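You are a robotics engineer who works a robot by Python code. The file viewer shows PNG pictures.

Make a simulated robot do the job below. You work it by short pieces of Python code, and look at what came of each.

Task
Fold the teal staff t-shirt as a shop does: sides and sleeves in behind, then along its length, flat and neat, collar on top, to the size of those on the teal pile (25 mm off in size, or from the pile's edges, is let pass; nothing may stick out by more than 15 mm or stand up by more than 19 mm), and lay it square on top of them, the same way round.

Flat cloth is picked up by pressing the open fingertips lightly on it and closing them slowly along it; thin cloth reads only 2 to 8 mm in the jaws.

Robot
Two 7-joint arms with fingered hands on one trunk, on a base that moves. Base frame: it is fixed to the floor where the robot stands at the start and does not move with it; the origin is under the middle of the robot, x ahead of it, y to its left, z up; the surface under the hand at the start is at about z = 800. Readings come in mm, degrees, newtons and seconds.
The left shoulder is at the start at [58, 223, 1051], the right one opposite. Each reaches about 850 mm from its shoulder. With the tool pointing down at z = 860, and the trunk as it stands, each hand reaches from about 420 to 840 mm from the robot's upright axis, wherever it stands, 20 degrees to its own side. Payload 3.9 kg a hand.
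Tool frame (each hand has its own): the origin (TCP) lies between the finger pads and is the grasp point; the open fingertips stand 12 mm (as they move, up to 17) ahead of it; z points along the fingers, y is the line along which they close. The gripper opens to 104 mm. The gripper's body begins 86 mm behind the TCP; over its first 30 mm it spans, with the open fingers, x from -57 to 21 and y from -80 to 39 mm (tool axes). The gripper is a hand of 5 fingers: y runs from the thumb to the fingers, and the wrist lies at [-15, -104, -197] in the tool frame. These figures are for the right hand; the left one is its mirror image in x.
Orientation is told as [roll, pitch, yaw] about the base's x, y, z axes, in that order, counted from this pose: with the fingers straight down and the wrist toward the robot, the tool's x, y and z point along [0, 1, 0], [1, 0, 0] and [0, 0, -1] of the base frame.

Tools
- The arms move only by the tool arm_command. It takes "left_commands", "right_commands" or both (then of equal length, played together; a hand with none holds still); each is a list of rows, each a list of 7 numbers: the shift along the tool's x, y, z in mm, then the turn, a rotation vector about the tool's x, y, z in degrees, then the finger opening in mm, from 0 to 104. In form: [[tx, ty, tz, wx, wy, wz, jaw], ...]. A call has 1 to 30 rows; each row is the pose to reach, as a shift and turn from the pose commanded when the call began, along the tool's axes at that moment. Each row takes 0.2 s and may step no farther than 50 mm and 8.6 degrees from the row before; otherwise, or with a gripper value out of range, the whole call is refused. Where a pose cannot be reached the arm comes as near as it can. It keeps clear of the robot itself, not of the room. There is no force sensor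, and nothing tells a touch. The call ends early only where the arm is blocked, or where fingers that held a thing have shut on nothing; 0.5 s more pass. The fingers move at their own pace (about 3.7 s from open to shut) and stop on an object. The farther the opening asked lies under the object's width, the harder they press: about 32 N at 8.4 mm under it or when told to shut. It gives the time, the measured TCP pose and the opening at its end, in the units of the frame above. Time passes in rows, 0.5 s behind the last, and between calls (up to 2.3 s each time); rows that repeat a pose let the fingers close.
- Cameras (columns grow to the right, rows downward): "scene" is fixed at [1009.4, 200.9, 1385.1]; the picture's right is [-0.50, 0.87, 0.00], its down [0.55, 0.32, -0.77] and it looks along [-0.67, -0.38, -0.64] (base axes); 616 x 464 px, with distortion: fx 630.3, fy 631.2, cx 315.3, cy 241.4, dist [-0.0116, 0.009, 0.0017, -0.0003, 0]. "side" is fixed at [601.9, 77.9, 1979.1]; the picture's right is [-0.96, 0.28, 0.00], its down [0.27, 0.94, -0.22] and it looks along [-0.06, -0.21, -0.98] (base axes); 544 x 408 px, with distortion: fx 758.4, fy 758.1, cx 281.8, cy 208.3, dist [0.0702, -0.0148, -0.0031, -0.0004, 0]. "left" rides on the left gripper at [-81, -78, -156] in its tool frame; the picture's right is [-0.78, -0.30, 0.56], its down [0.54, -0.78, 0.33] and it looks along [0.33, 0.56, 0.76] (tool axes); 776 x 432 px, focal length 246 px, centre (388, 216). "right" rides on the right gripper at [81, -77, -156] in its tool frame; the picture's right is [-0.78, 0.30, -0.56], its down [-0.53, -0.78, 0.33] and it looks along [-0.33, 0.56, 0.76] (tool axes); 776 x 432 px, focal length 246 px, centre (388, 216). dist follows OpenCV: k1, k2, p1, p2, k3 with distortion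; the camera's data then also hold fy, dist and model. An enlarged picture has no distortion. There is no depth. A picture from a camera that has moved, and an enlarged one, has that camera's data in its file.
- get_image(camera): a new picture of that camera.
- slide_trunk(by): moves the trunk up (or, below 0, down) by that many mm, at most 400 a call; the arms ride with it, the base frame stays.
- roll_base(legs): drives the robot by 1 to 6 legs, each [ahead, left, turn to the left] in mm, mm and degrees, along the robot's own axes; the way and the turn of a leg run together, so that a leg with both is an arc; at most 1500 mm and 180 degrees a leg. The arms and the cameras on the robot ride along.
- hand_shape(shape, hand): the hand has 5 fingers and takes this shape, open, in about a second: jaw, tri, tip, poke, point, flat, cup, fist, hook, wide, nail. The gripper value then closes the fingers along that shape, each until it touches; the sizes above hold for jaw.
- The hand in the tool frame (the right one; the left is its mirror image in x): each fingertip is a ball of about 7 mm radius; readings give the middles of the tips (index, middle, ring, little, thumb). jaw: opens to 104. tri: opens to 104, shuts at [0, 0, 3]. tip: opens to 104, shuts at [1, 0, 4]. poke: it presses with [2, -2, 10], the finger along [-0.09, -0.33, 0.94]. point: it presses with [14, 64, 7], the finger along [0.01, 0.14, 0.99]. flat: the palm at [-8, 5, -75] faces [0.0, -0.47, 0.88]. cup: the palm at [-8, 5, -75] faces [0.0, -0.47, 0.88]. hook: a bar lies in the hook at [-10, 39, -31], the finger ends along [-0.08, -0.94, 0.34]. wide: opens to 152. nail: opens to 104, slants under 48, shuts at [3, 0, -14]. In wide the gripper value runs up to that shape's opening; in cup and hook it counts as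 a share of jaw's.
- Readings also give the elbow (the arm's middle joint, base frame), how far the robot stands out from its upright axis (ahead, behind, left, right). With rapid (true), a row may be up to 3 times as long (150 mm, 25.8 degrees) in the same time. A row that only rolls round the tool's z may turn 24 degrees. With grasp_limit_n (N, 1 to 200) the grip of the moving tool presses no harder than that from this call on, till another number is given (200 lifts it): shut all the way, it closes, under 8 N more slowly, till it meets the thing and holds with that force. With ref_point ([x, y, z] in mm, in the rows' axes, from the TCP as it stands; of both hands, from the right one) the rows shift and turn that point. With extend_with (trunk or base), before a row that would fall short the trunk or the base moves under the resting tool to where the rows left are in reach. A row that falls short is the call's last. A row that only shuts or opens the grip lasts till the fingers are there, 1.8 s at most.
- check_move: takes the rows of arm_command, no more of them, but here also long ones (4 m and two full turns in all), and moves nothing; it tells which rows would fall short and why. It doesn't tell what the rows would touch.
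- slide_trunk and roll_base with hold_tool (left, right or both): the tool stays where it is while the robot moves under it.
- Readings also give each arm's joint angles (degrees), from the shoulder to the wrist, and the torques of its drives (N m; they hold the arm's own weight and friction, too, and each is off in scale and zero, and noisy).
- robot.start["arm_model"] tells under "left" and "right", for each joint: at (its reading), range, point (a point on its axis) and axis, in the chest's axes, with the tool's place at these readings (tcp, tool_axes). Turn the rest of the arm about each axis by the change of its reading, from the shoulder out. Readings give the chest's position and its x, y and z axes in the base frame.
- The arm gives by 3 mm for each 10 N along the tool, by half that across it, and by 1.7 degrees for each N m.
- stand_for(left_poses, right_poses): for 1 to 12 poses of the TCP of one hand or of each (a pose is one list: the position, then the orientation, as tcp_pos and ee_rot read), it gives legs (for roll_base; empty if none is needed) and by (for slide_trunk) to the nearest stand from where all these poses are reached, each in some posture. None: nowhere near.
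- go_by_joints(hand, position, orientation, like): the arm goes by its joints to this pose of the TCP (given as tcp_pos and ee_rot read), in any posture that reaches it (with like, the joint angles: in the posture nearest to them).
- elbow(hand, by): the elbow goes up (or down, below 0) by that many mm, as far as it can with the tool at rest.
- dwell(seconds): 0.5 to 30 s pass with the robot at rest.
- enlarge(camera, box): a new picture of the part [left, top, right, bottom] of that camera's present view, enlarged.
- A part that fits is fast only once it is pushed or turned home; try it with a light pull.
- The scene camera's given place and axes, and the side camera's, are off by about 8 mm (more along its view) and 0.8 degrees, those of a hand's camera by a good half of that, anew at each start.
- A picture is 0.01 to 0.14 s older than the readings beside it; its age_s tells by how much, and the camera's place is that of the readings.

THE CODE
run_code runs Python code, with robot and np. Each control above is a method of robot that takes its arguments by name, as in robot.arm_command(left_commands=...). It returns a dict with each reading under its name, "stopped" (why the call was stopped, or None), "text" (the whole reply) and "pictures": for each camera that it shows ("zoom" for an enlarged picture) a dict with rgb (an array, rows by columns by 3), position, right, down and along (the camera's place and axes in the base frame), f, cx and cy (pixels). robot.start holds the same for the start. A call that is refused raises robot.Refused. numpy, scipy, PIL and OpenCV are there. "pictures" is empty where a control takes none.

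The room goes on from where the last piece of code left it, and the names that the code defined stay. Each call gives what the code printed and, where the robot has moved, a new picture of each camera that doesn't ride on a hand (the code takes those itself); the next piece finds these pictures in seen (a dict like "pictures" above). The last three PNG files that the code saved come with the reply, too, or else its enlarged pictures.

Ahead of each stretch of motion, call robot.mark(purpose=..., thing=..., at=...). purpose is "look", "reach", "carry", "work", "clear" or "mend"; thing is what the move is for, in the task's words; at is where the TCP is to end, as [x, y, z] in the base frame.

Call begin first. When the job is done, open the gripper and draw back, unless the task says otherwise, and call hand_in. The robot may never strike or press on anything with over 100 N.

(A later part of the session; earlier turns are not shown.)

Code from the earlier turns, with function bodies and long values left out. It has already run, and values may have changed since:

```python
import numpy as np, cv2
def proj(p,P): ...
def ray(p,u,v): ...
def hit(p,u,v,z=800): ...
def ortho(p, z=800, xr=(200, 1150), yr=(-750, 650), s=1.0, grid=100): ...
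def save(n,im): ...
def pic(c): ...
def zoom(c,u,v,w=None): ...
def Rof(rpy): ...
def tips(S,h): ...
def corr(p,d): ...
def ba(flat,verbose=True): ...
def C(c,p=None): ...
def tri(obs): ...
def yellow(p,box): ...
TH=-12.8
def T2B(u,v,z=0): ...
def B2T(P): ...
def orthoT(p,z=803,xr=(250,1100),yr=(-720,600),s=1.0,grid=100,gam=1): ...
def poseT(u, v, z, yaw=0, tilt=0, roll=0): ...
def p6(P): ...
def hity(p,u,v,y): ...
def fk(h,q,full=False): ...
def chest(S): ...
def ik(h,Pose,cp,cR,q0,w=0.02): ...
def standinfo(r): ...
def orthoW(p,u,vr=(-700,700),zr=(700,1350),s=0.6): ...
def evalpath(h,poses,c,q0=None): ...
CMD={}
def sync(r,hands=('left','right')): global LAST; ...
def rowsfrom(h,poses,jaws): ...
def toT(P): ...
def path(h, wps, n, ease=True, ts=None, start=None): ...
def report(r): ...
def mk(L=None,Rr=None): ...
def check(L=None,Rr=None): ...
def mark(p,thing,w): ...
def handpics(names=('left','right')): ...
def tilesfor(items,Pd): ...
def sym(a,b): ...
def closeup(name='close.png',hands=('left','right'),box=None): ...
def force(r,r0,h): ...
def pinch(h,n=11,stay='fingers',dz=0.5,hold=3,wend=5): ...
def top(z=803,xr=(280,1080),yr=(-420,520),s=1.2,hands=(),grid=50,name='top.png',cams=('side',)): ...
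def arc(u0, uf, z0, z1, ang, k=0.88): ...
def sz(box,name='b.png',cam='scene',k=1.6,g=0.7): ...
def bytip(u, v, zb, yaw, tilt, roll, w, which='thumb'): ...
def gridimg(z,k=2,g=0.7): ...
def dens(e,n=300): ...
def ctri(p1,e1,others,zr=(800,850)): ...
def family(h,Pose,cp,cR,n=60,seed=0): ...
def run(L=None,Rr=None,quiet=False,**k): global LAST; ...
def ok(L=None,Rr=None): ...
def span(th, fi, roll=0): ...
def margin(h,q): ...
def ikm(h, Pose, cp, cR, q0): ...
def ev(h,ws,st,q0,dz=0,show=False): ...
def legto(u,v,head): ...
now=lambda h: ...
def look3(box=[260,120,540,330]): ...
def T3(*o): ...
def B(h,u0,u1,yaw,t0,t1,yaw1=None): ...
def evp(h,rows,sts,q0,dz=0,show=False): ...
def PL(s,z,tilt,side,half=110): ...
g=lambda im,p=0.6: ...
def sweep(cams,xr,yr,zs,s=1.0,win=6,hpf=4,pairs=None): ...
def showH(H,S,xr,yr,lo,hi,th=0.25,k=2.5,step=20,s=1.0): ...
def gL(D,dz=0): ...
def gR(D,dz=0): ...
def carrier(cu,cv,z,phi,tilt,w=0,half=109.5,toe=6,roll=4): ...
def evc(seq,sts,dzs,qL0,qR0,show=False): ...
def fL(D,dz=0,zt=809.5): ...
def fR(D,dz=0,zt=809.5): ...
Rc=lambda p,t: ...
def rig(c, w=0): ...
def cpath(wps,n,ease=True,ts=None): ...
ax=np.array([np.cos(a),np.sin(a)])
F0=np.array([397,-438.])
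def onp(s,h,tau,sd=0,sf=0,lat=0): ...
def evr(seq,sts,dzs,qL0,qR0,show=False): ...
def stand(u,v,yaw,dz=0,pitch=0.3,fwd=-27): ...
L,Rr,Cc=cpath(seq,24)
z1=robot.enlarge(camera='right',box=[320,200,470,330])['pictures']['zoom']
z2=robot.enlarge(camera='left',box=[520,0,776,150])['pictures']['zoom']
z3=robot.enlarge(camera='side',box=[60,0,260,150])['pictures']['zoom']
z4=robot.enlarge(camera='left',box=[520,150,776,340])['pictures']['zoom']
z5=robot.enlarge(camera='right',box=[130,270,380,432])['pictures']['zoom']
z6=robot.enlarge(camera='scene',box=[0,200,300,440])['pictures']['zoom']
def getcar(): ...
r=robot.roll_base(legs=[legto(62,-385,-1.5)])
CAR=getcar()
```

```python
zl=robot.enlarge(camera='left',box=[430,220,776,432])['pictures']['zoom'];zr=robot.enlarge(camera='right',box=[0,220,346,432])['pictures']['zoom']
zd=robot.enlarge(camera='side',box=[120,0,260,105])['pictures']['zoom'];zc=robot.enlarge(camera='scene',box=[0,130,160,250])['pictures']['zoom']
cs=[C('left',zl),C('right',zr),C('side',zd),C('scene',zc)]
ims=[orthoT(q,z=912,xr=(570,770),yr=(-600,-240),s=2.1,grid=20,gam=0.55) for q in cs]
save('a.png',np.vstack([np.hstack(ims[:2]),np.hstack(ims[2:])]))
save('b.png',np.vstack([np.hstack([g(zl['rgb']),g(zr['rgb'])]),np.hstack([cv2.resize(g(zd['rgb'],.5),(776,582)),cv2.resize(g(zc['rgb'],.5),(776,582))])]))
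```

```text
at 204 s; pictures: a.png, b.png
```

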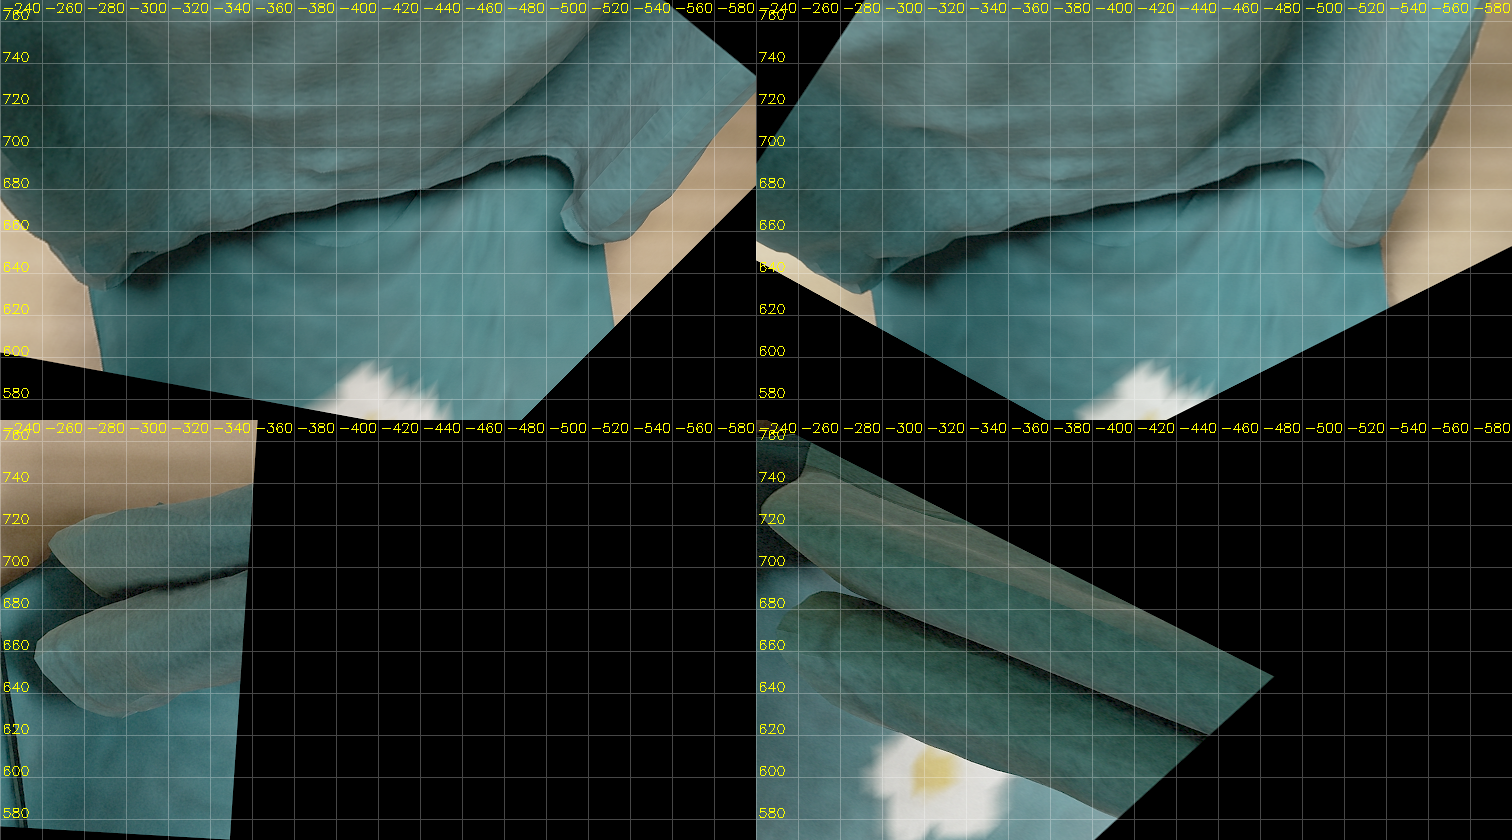

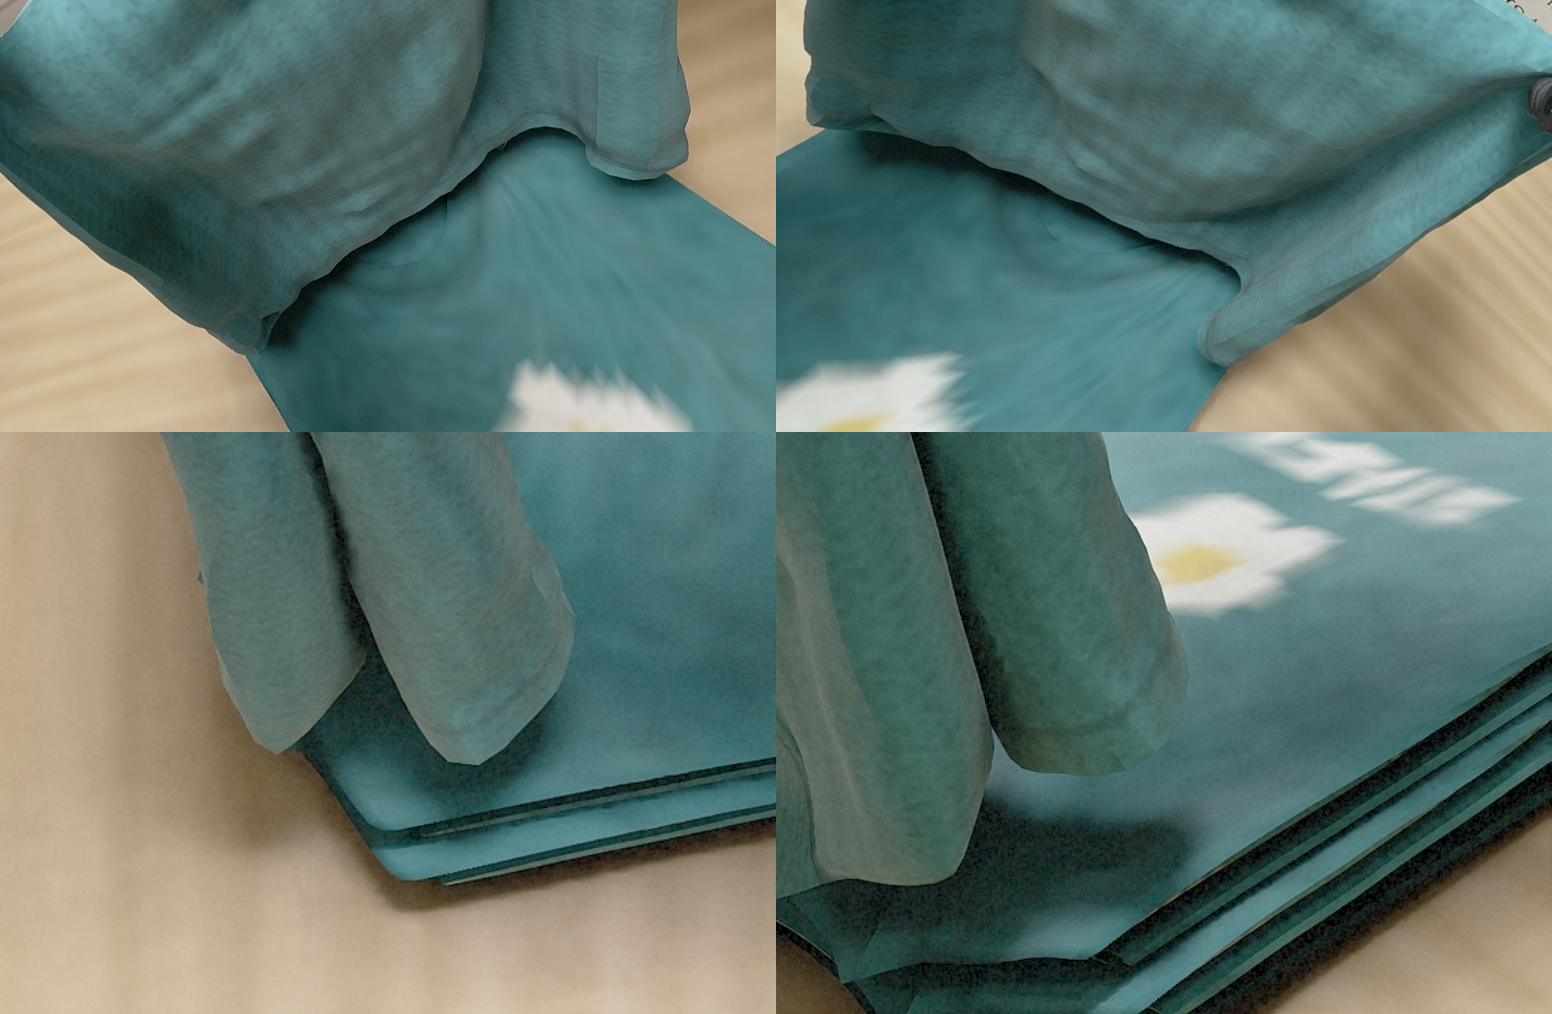

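```python
ks,kd=776/616,776/544
l_=np.array([-np.sin(np.radians(7.3)),np.cos(np.radians(7.3))]);f_=np.array([l_[1],-l_[0]])
for nm,sc_,sd_ in[('tip',(7,461),(200,146)),('shoulder',(165,452),(277,321)),('hem',(345,338),(465,332))]:
    X,e=T3((cs[3],sc_,ks),(cs[2],sd_,kd));print(nm,X,e,'lat',((X[:2]-CAR[:2])@l_).round(),'fwd',((X[:2]-CAR[:2])@f_).round())
zc2=robot.enlarge(camera='scene',box=[0,190,60,235])['pictures']['zoom'];zd2=robot.enlarge(camera='side',box=[140,10,230,77])['pictures']['zoom']
save('b.png',np.hstack([cv2.resize(g(zd2['rgb'],.45),(776,582)),cv2.resize(g(zc2['rgb'],.45),(776,582))]))
```

```text
tip [ 737. -341.  860.] 1.7 lat 70.0 fwd 49.0
shoulder [ 716. -276.  885.] 4.6 lat 137.0 fwd 37.0
hem [ 663. -264.  900.] 8.7 lat 156.0 fwd -14.0
at 207 s; pictures: b.png
```

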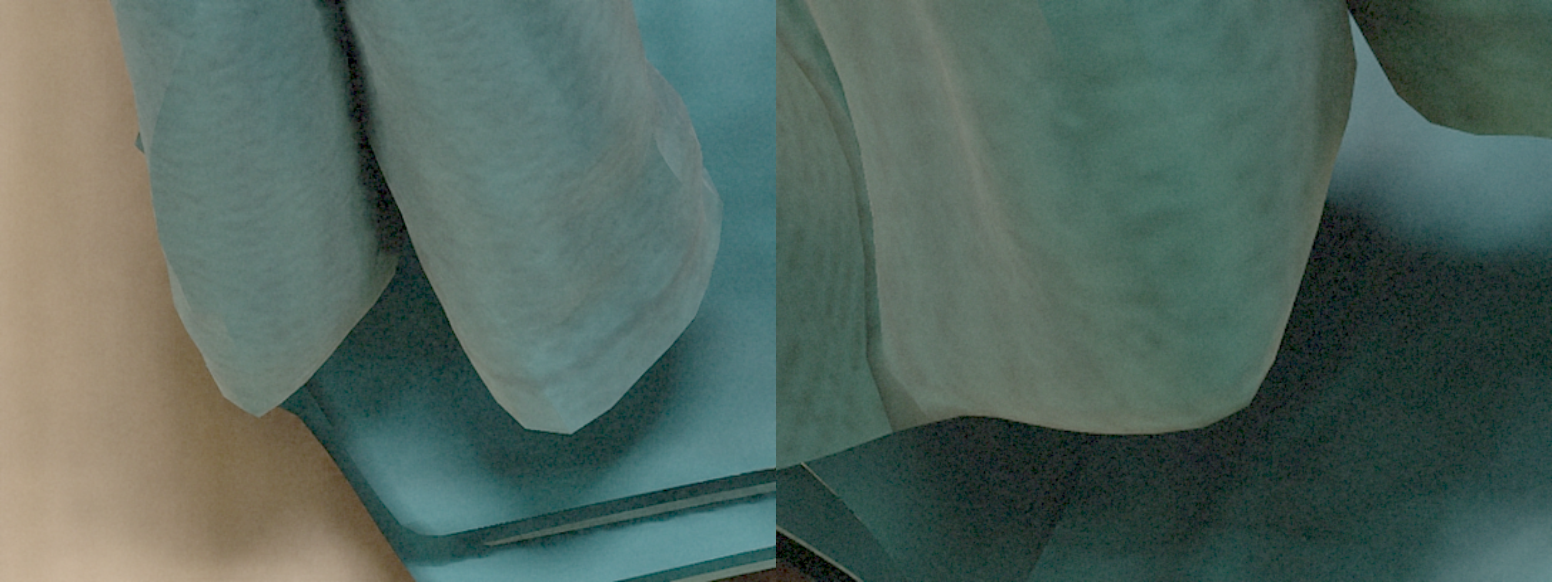

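```python
L,Rr,Cc=cpath([onp(365,358,19,2.5,0,-7),onp(388,330,20,2.5,0,-8),onp(380,305,21,2.5,0,-8),onp(340,296,23,2.5,0,-8),onp(275,262,27,2.5,0.5,-6)],22)
if ok(L,Rr):
    r=run(L,Rr);CAR=Cc[-1]
    closeup(box=[130,0,650,432]);sz([0,60,300,285]);sz([110,0,310,110],name='c.png',cam='side',g=0.55)
```

```text
every row is in reach
t 214.2 stopped None base [  64.5 -372.9] -1.5 chest [-44.5, -370.0, 1252.5]
left meas [ 657.8 -300.4 1108.3   -1.1   26.5    2.5] cmd [ 657.7 -300.9 1108.5   -1.1   26.6    2.5] w 7.0 
   tipbottom [1102.4 1102.8 1104.2 1116.8 1097.5] tq [13.71, 0.01, 8.12, 2.33, -0.52, 0.8, 0.03] q [ 56.  20. -48. 105.   6. -86.  49.]
right meas [ 683.4 -519.4 1113.7   16.4   26.4   -3.4] cmd [ 683.6 -519.9 1113.5   16.6   26.4   -3.7] w 3.4 
   tipbottom [1107.3 1107.1 1109.4 1121.8 1101.7] tq [17.49, -1.36, 7.24, -0.58, -0.68, 0.31, 0.17] q [  98.   42. -101.   99.   36.  -44.   68.]
at 215 s; pictures: scene, side, close.png, b.png, c.png
```

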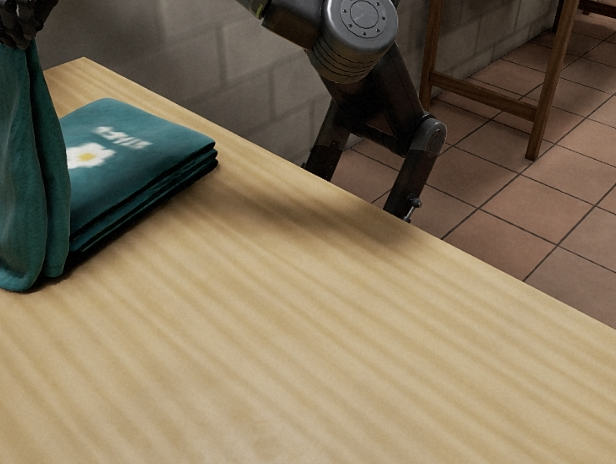

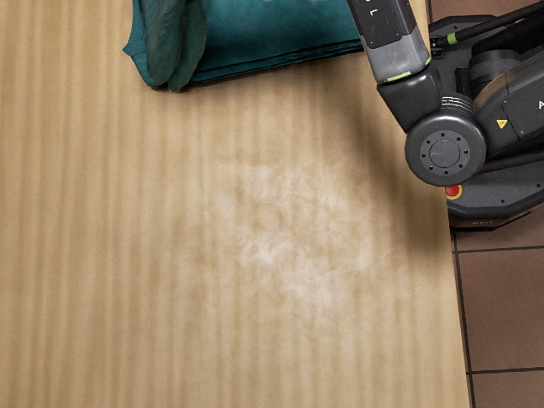

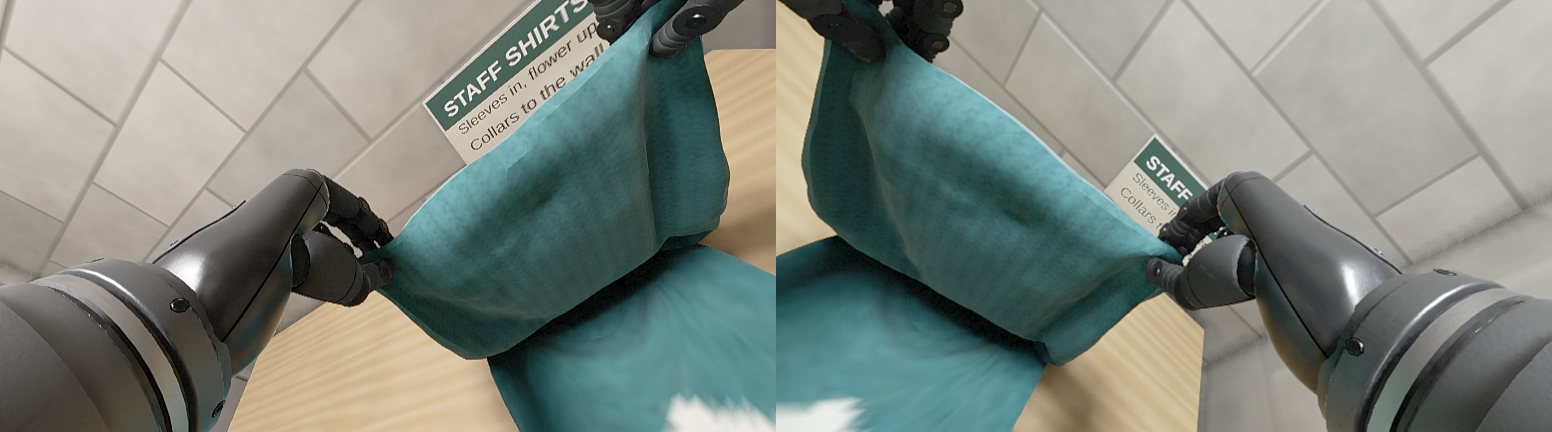

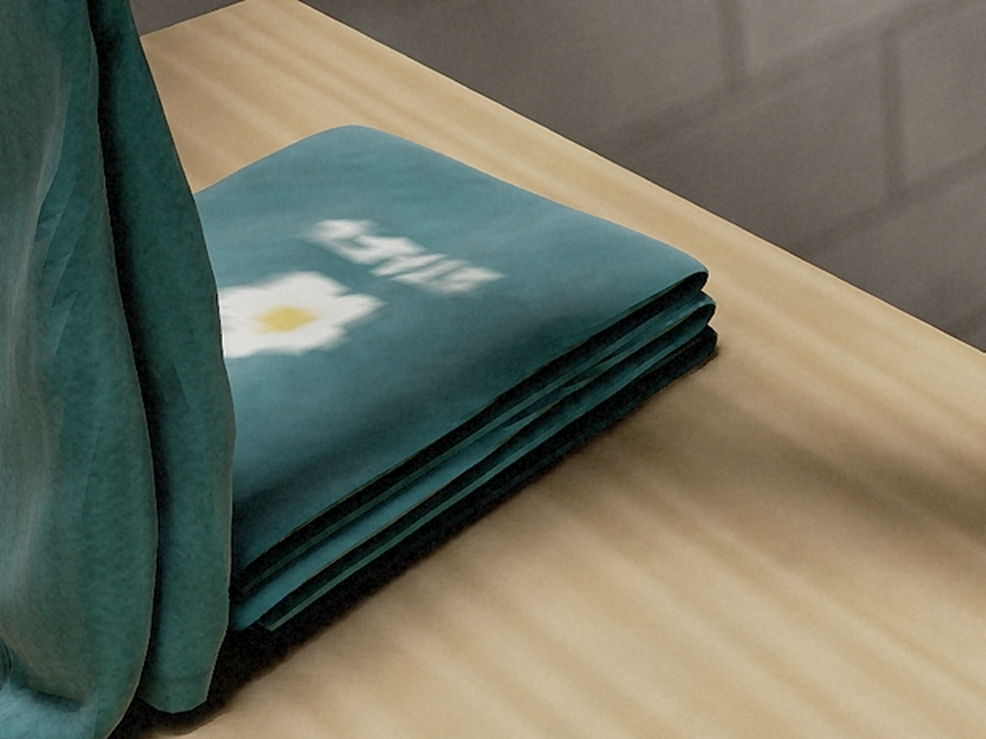

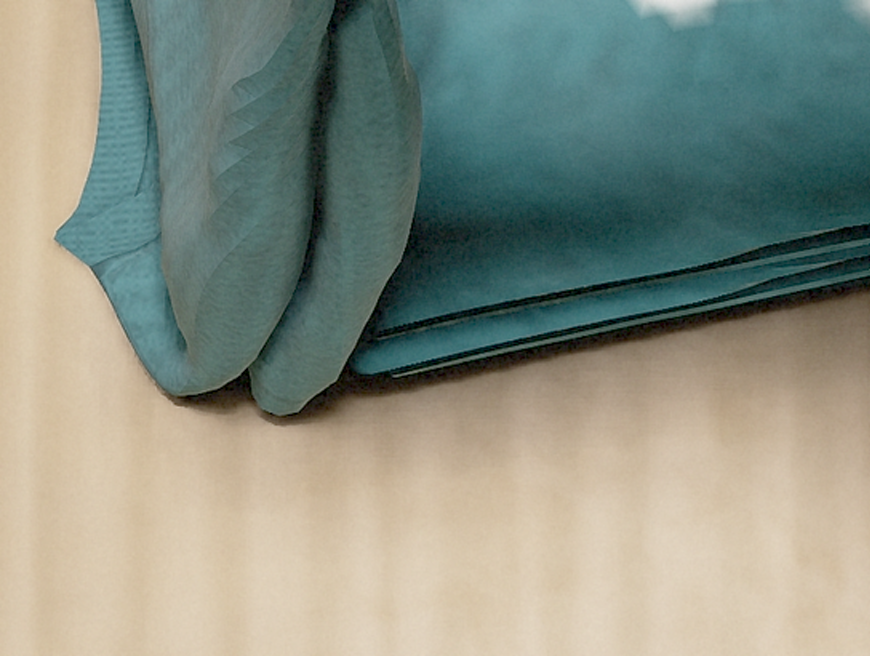

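```python
L,Rr,Cc=cpath([onp(215,232,30,2,1,-5),onp(150,175,33,2,1.5,-3)],12)
if ok(L,Rr):
    r=run(L,Rr);CAR=Cc[-1]
    closeup(box=[130,0,650,432]);sz([0,60,300,285])
    save('c.png',orthoT(C('side',robot.enlarge(camera='side',box=[110,0,390,120])['pictures']['zoom']),z=850,xr=(350,800),yr=(-420,-220),s=2.2,grid=20,gam=0.55))
```

```text
every row is in reach
t 218.3 stopped None base [  64.5 -372.9] -1.5 chest [-45.7, -370.0, 1252.5]
left meas [ 534.4 -312.6 1021.7   -1.5   32.6    3.6] cmd [ 534.3 -313.1 1022.    -1.6   32.5    3.5] w 7.0 
   tipbottom [1016.9 1017.5 1018.6 1030.9 1010.9] tq [9.62, 0.42, 7.14, 3.42, -0.73, 0.48, 0.08] q [ 39.  26. -62. 126. -18. -92.  62.]
right meas [ 559.2 -531.8 1025.6   17.3   32.3   -4.9] cmd [ 558.2 -532.3 1026.    17.2   32.3   -4.9] w 3.4 
   tipbottom [1020.9 1020.2 1022.1 1034.4 1013. ] tq [12.78, 1.37, 6.36, 2.03, -1.04, -0.11, 0.24] q [  79.   56. -102.  126.   -1.  -56.   88.]
at 218 s; pictures: scene, side, close.png, b.png, c.png
```

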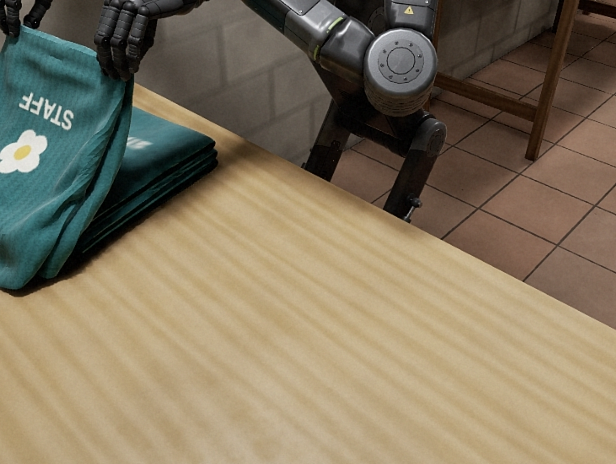

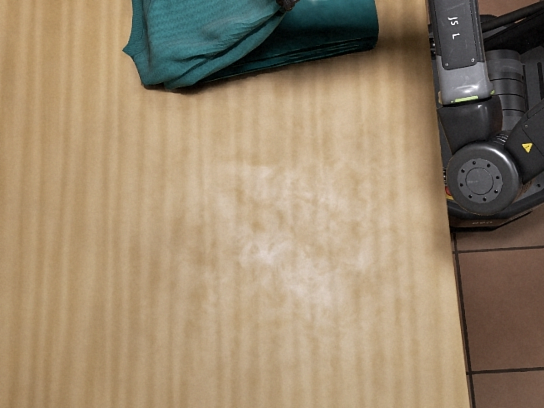

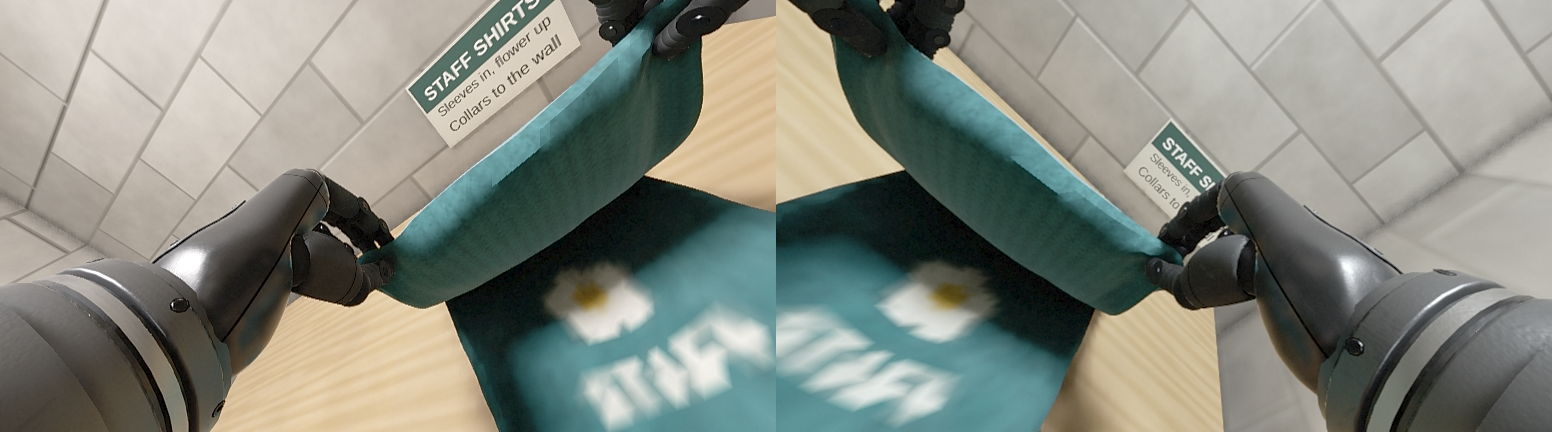

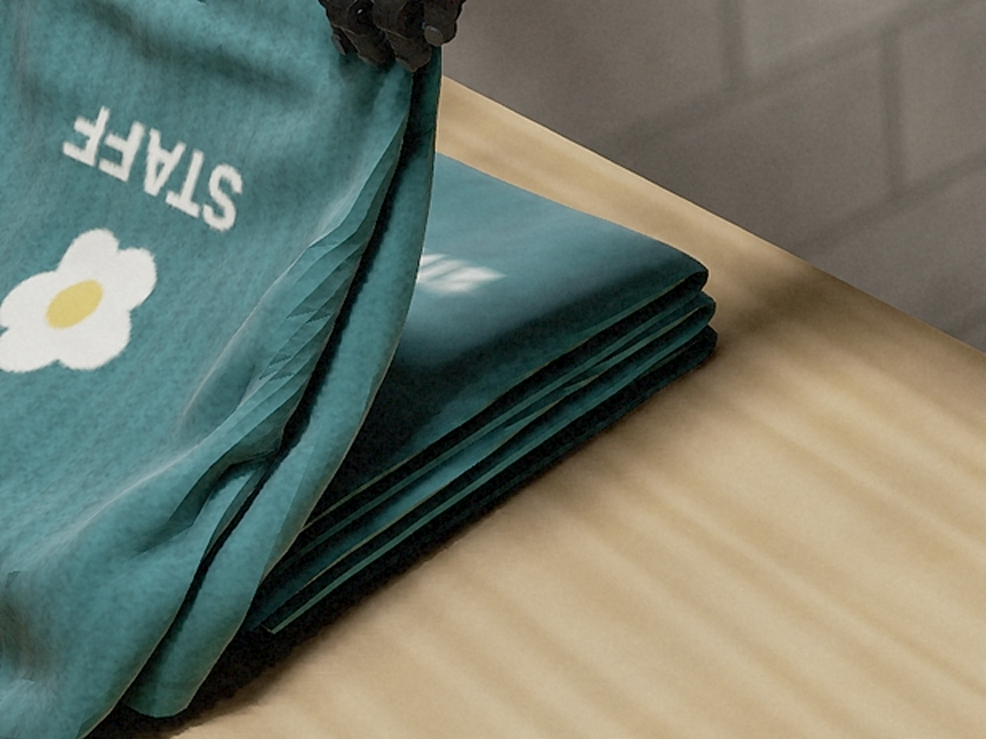

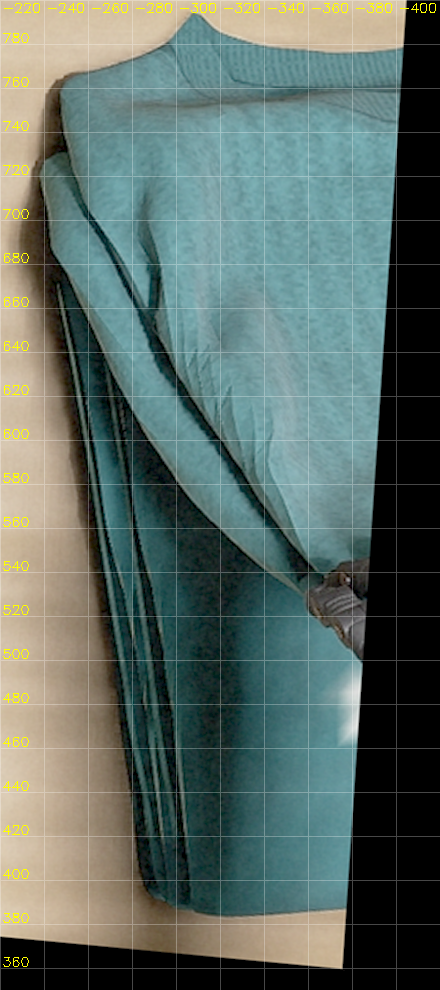

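```python
L,Rr,Cc=cpath([onp(105,152,35,1,2,-1),onp(68,105,37,0.5,2.5,0)],10)
if ok(L,Rr):
    r=run(L,Rr);CAR=Cc[-1]
    closeup(box=[130,0,650,432]);sz([0,60,300,285])
    save('c.png',orthoT(C('side',robot.enlarge(camera='side',box=[110,0,390,120])['pictures']['zoom']),z=860,xr=(350,800),yr=(-420,-220),s=2.2,grid=20,gam=0.55))
```

```text
every row is in reach
t 221.4 stopped None base [  64.5 -372.9] -1.5 chest [-46.6, -370.0, 1252.7]
left meas [ 453.3 -319.8  953.1   -2.    36.6    4.1] cmd [ 453.5 -320.   953.5   -2.    36.5    4.2] w 7.0 
   tipbottom [949.  949.7 950.5 962.4 942. ] tq [6.54, 1.3, 5.49, 4.19, -0.75, 0.39, 0.09] q [ 26.  28. -75. 128. -40. -92.  71.]
right meas [ 475.7 -539.5  953.9   17.8   36.5   -5.9] cmd [ 475.4 -539.4  954.5   17.7   36.3   -5.7] w 3.2 
   tipbottom [950.2 949.3 950.8 962.9 941. ] tq [10.6, 2.78, 4.79, 4.23, -1.03, -0.44, 0.21] q [  62.   60. -107.  132.  -31.  -64.   98.]
at 222 s; pictures: scene, side, close.png, b.png, c.png
```

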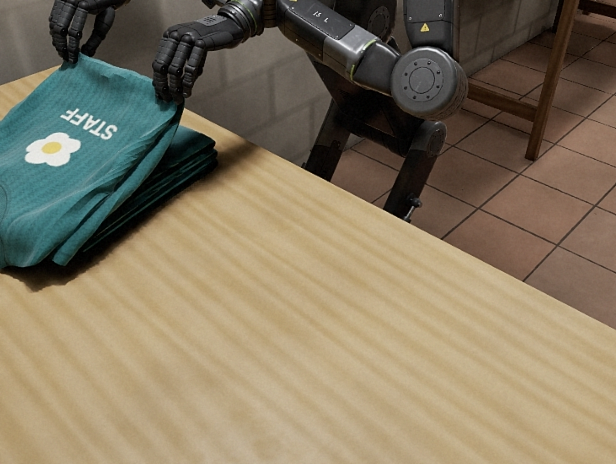

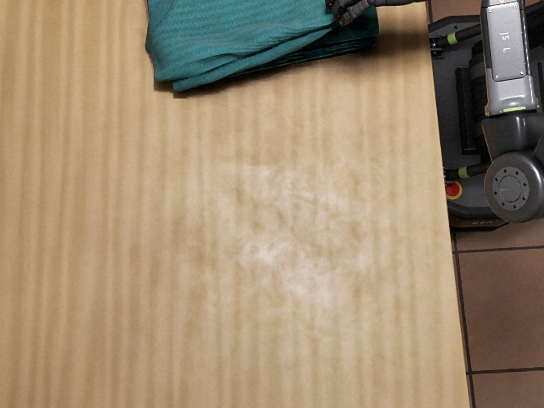

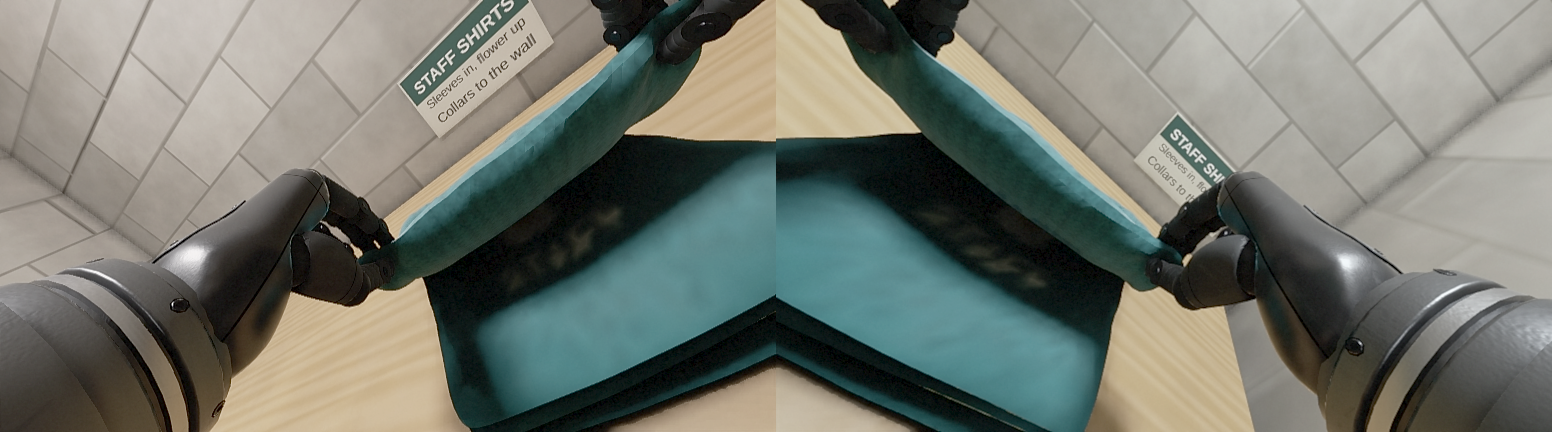

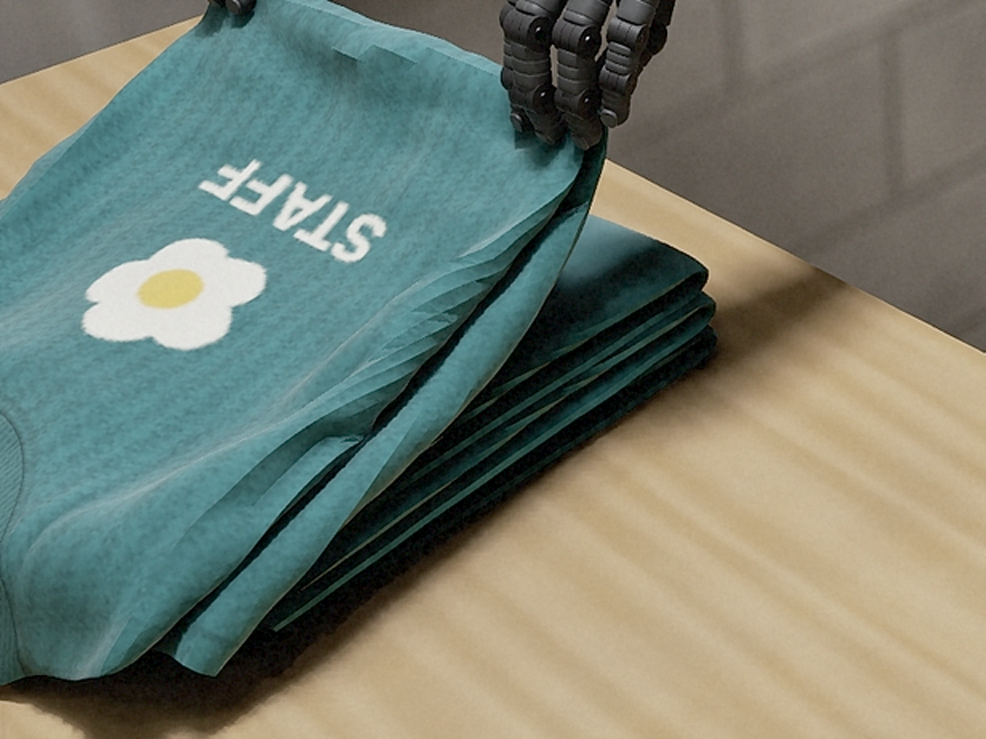

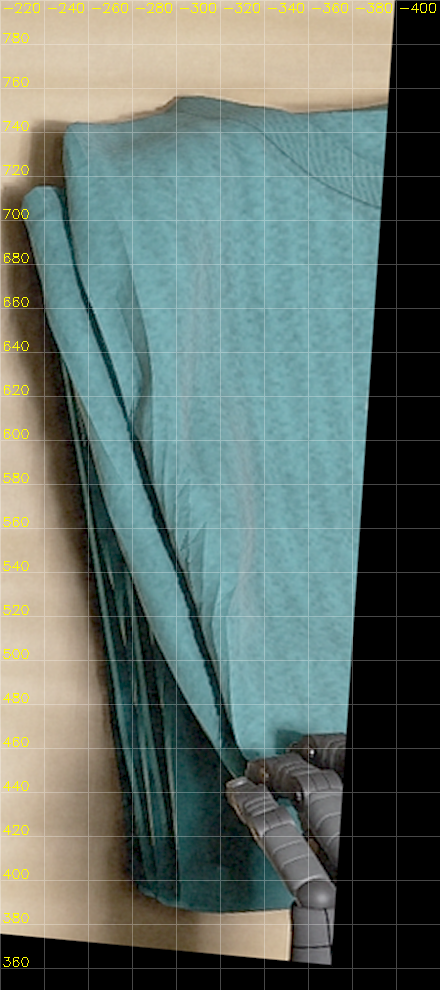

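```python
L,Rr,Cc=cpath([onp(45,62,39,0,2.5,0),onp(33,26,40,0,2.5,0)],8)
def pilepics(z=868,hands=True,name='a.png',s=2):
    global zS_,zD_
    zS_=C('scene',robot.enlarge(camera='scene',box=[0,70,280,280])['pictures']['zoom']);zD_=C('side',robot.enlarge(camera='side',box=[110,0,390,120])['pictures']['zoom'])
    ims=[orthoP(zS_,z,s=s),orthoP(zD_,z,s=s,lr=(0,200))]
    save(name,np.hstack(ims))
def orthoP(p,z,sr=(-50,410),lr=(-200,200),s=2,gam=0.6,outline=True,grid=25):
    # top view in the pile's frame: s up, lateral left
    S_,L_=np.meshgrid(np.arange(sr[1],sr[0],-1/s),np.arange(lr[1],lr[0],-1/s),indexing='ij')
    U=F0[0]+S_*ax[0]-L_*ax[1];V=F0[1]+S_*ax[1]+L_*ax[0];c,sn=np.cos(np.radians(TH)),np.sin(np.radians(TH))
    uv=np.nan_to_num(proj(p,np.stack([c*U-sn*V,sn*U+c*V,np.full_like(U,z)],-1)),nan=-1000).astype(np.float32)
    im=np.ascontiguousarray(g(cv2.remap(p['rgb'],uv[...,0],uv[...,1],cv2.INTER_CUBIC),gam));ov=im.copy()
    px=lambda a,b:(int(round((lr[1]-b)*s)),int(round((sr[1]-a)*s)))
    if grid:
        for a in range(int(np.ceil(sr[0]/grid))*grid,sr[1]+1,grid):
            cv2.line(ov,px(a,lr[1]),px(a,lr[0]),(255,255,255),1)
            for I in(im,ov):cv2.putText(I,str(a),(2,px(a,0)[1]-2),0,0.45,(255,255,0),1)
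        for b in range(int(np.ceil(lr[0]/grid))*grid,lr[1]+1,grid):
            cv2.line(ov,px(sr[0],b),px(sr[1],b),(255,255,255),1)
            for I in(im,ov):cv2.putText(I,str(b),(px(0,b)[0]+2,12),0,0.45,(255,255,0),1)
    im=cv2.addWeighted(im,0.75,ov,0.25,0)
    if outline: cv2.polylines(im,[np.array([px(*q) for q in[(0,137),(312,137),(350,76),(340,0),(350,-76),(312,-137),(0,-137)]])],True,(255,60,60),1)
    return im
def toP(X): d=np.array(X[:2])-F0;return np.array([d@ax,d@[-ax[1],ax[0]],X[2]-849]).round(1)
if ok(L,Rr):
    r=run(L,Rr);CAR=Cc[-1]
    closeup(box=[130,0,650,432]);sz([0,60,300,285]);pilepics()
```

```text
every row is in reach
t 226.2 stopped None base [  64.5 -372.9] -1.5 chest [-47.1, -369.8, 1252.7]
left meas [ 418.4 -323.8  874.9   -2.4   39.5    4.6] cmd [ 418.8 -324.2  875.    -2.4   39.4    4.9] w 7.0 
   tipbottom [871.3 872.1 872.8 884.4 863.5] tq [5.08, 1.66, 3.66, 4.91, -0.58, -0.11, 0.03] q [ 18.  28. -83. 118. -55. -87.  84.]
right meas [ 440.4 -544.1  874.8   18.    39.1   -6.3] cmd [ 440.7 -543.7  875.    18.1   39.2   -6.5] w 3.2 
   tipbottom [871.6 870.7 871.9 883.8 861.7] tq [8.81, 3.81, 3.69, 4.68, -0.74, -0.53, 0.23] q [  49.   56. -112.  123.  -51.  -68.  109.]
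at 227 s; pictures: scene, side, close.png, b.png, a.png
```

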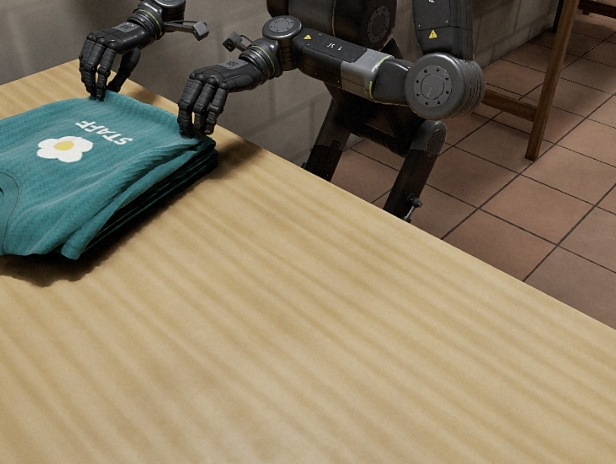

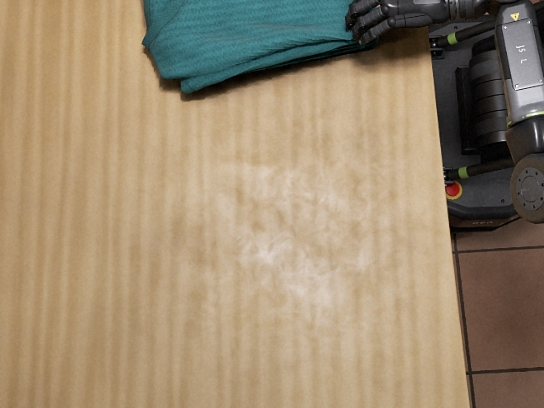

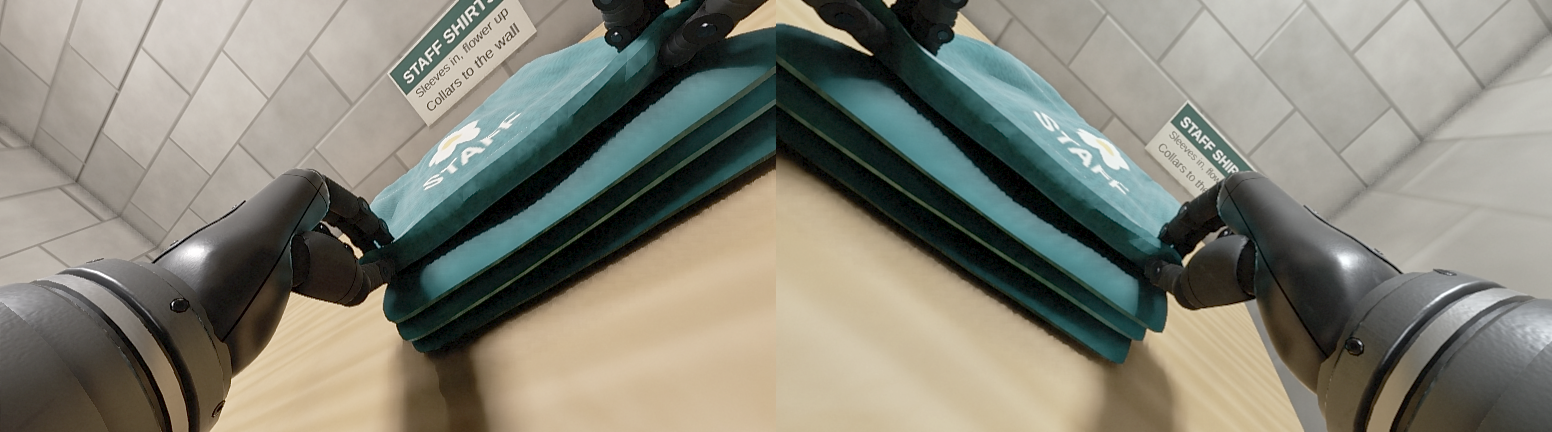

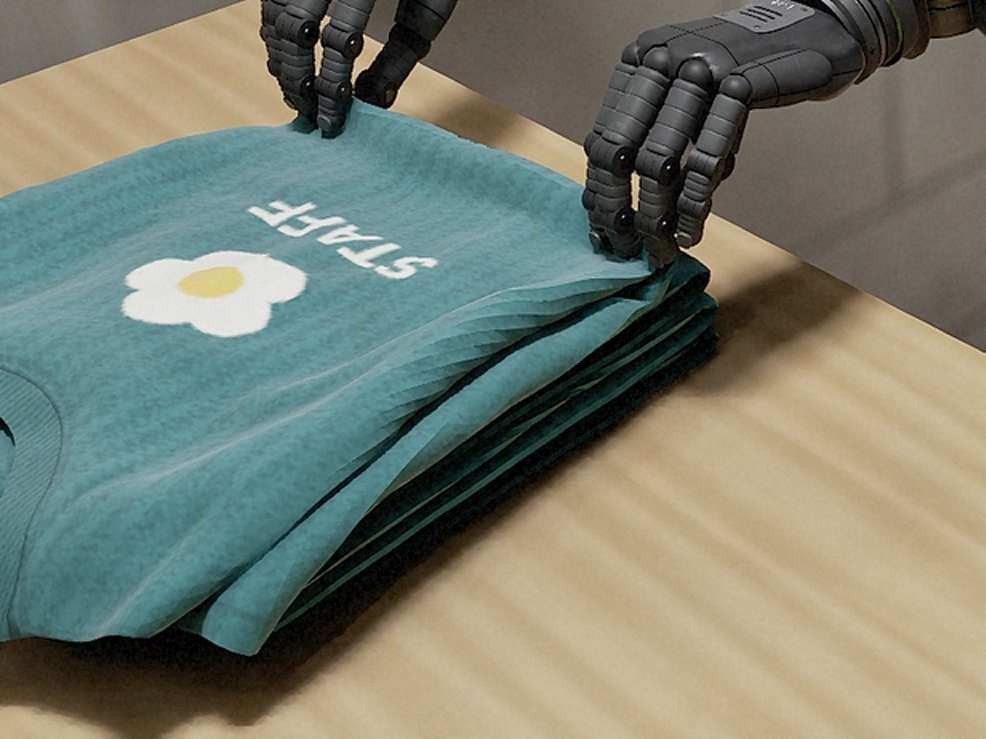

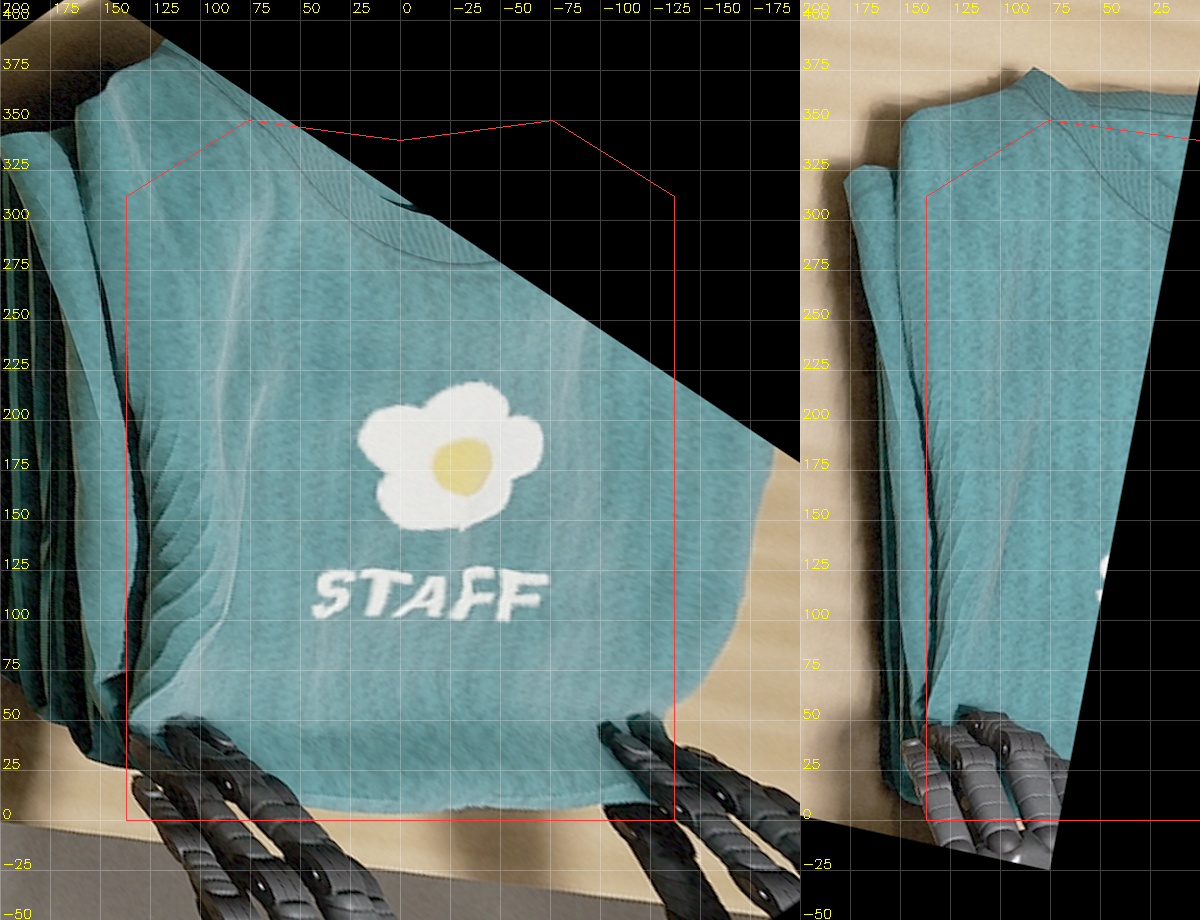

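```python
zl=C('left',robot.enlarge(camera='left',box=[370,0,680,250])['pictures']['zoom']);zr=C('right',robot.enlarge(camera='right',box=[96,0,406,250])['pictures']['zoom'])
save('a.png',cv2.resize(np.hstack([g(zl['rgb'])[:,130:660],g(zr['rgb'])[:,120:650]]),None,fx=1.6,fy=1.6,interpolation=cv2.INTER_CUBIC))
def yellow(p):
    im=p['rgb'].astype(float);m=(im[...,0]>im[...,2]*1.6+10)&(im[...,1]>im[...,0]*0.8)&(im[...,0]>120)
    w=((im[...,0]>150)&(im[...,2]>0.85*im[...,0])&(im[...,0]>0.9*im[...,1])).astype(np.uint8)
    return m,w
for nm,p in(('scene',zS_),('l',zl),('r',zr)):
    m,w=yellow(p);n,lab,st,ce=cv2.connectedComponentsWithStats(m.astype(np.uint8));print(nm,[(ce[i].round(),st[i,4]) for i in range(1,n) if 15<st[i,4]<1500][:8])
print([B2T(p['position']).round() for p in(zS_,zl,zr)])
```

```text
scene [(array([163.,   7.]), np.int32(254)), (array([246.,  14.]), np.int32(76)), (array([80., 47.]), np.int32(1238)), (array([285.,  40.]), np.int32(407)), (array([47., 57.]), np.int32(1380)), (array([22., 76.]), np.int32(1372)), (array([350.,  71.]), np.int32(152)), (array([380.,  89.]), np.int32(195))]
l [(array([643.,   4.]), np.int32(50)), (array([765.,  39.]), np.int32(134)), (array([511.,  57.]), np.int32(249)), (array([771.,  51.]), np.int32(42)), (array([521.,  59.]), np.int32(27)), (array([256., 248.]), np.int32(20)), (array([766., 340.]), np.int32(83)), (array([759., 350.]), np.int32(17))]
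r []
[array([ 943.,  419., 1393.]), array([ 255., -415.,  939.]), array([ 263., -498.,  939.])]
at 230 s; pictures: a.png
```

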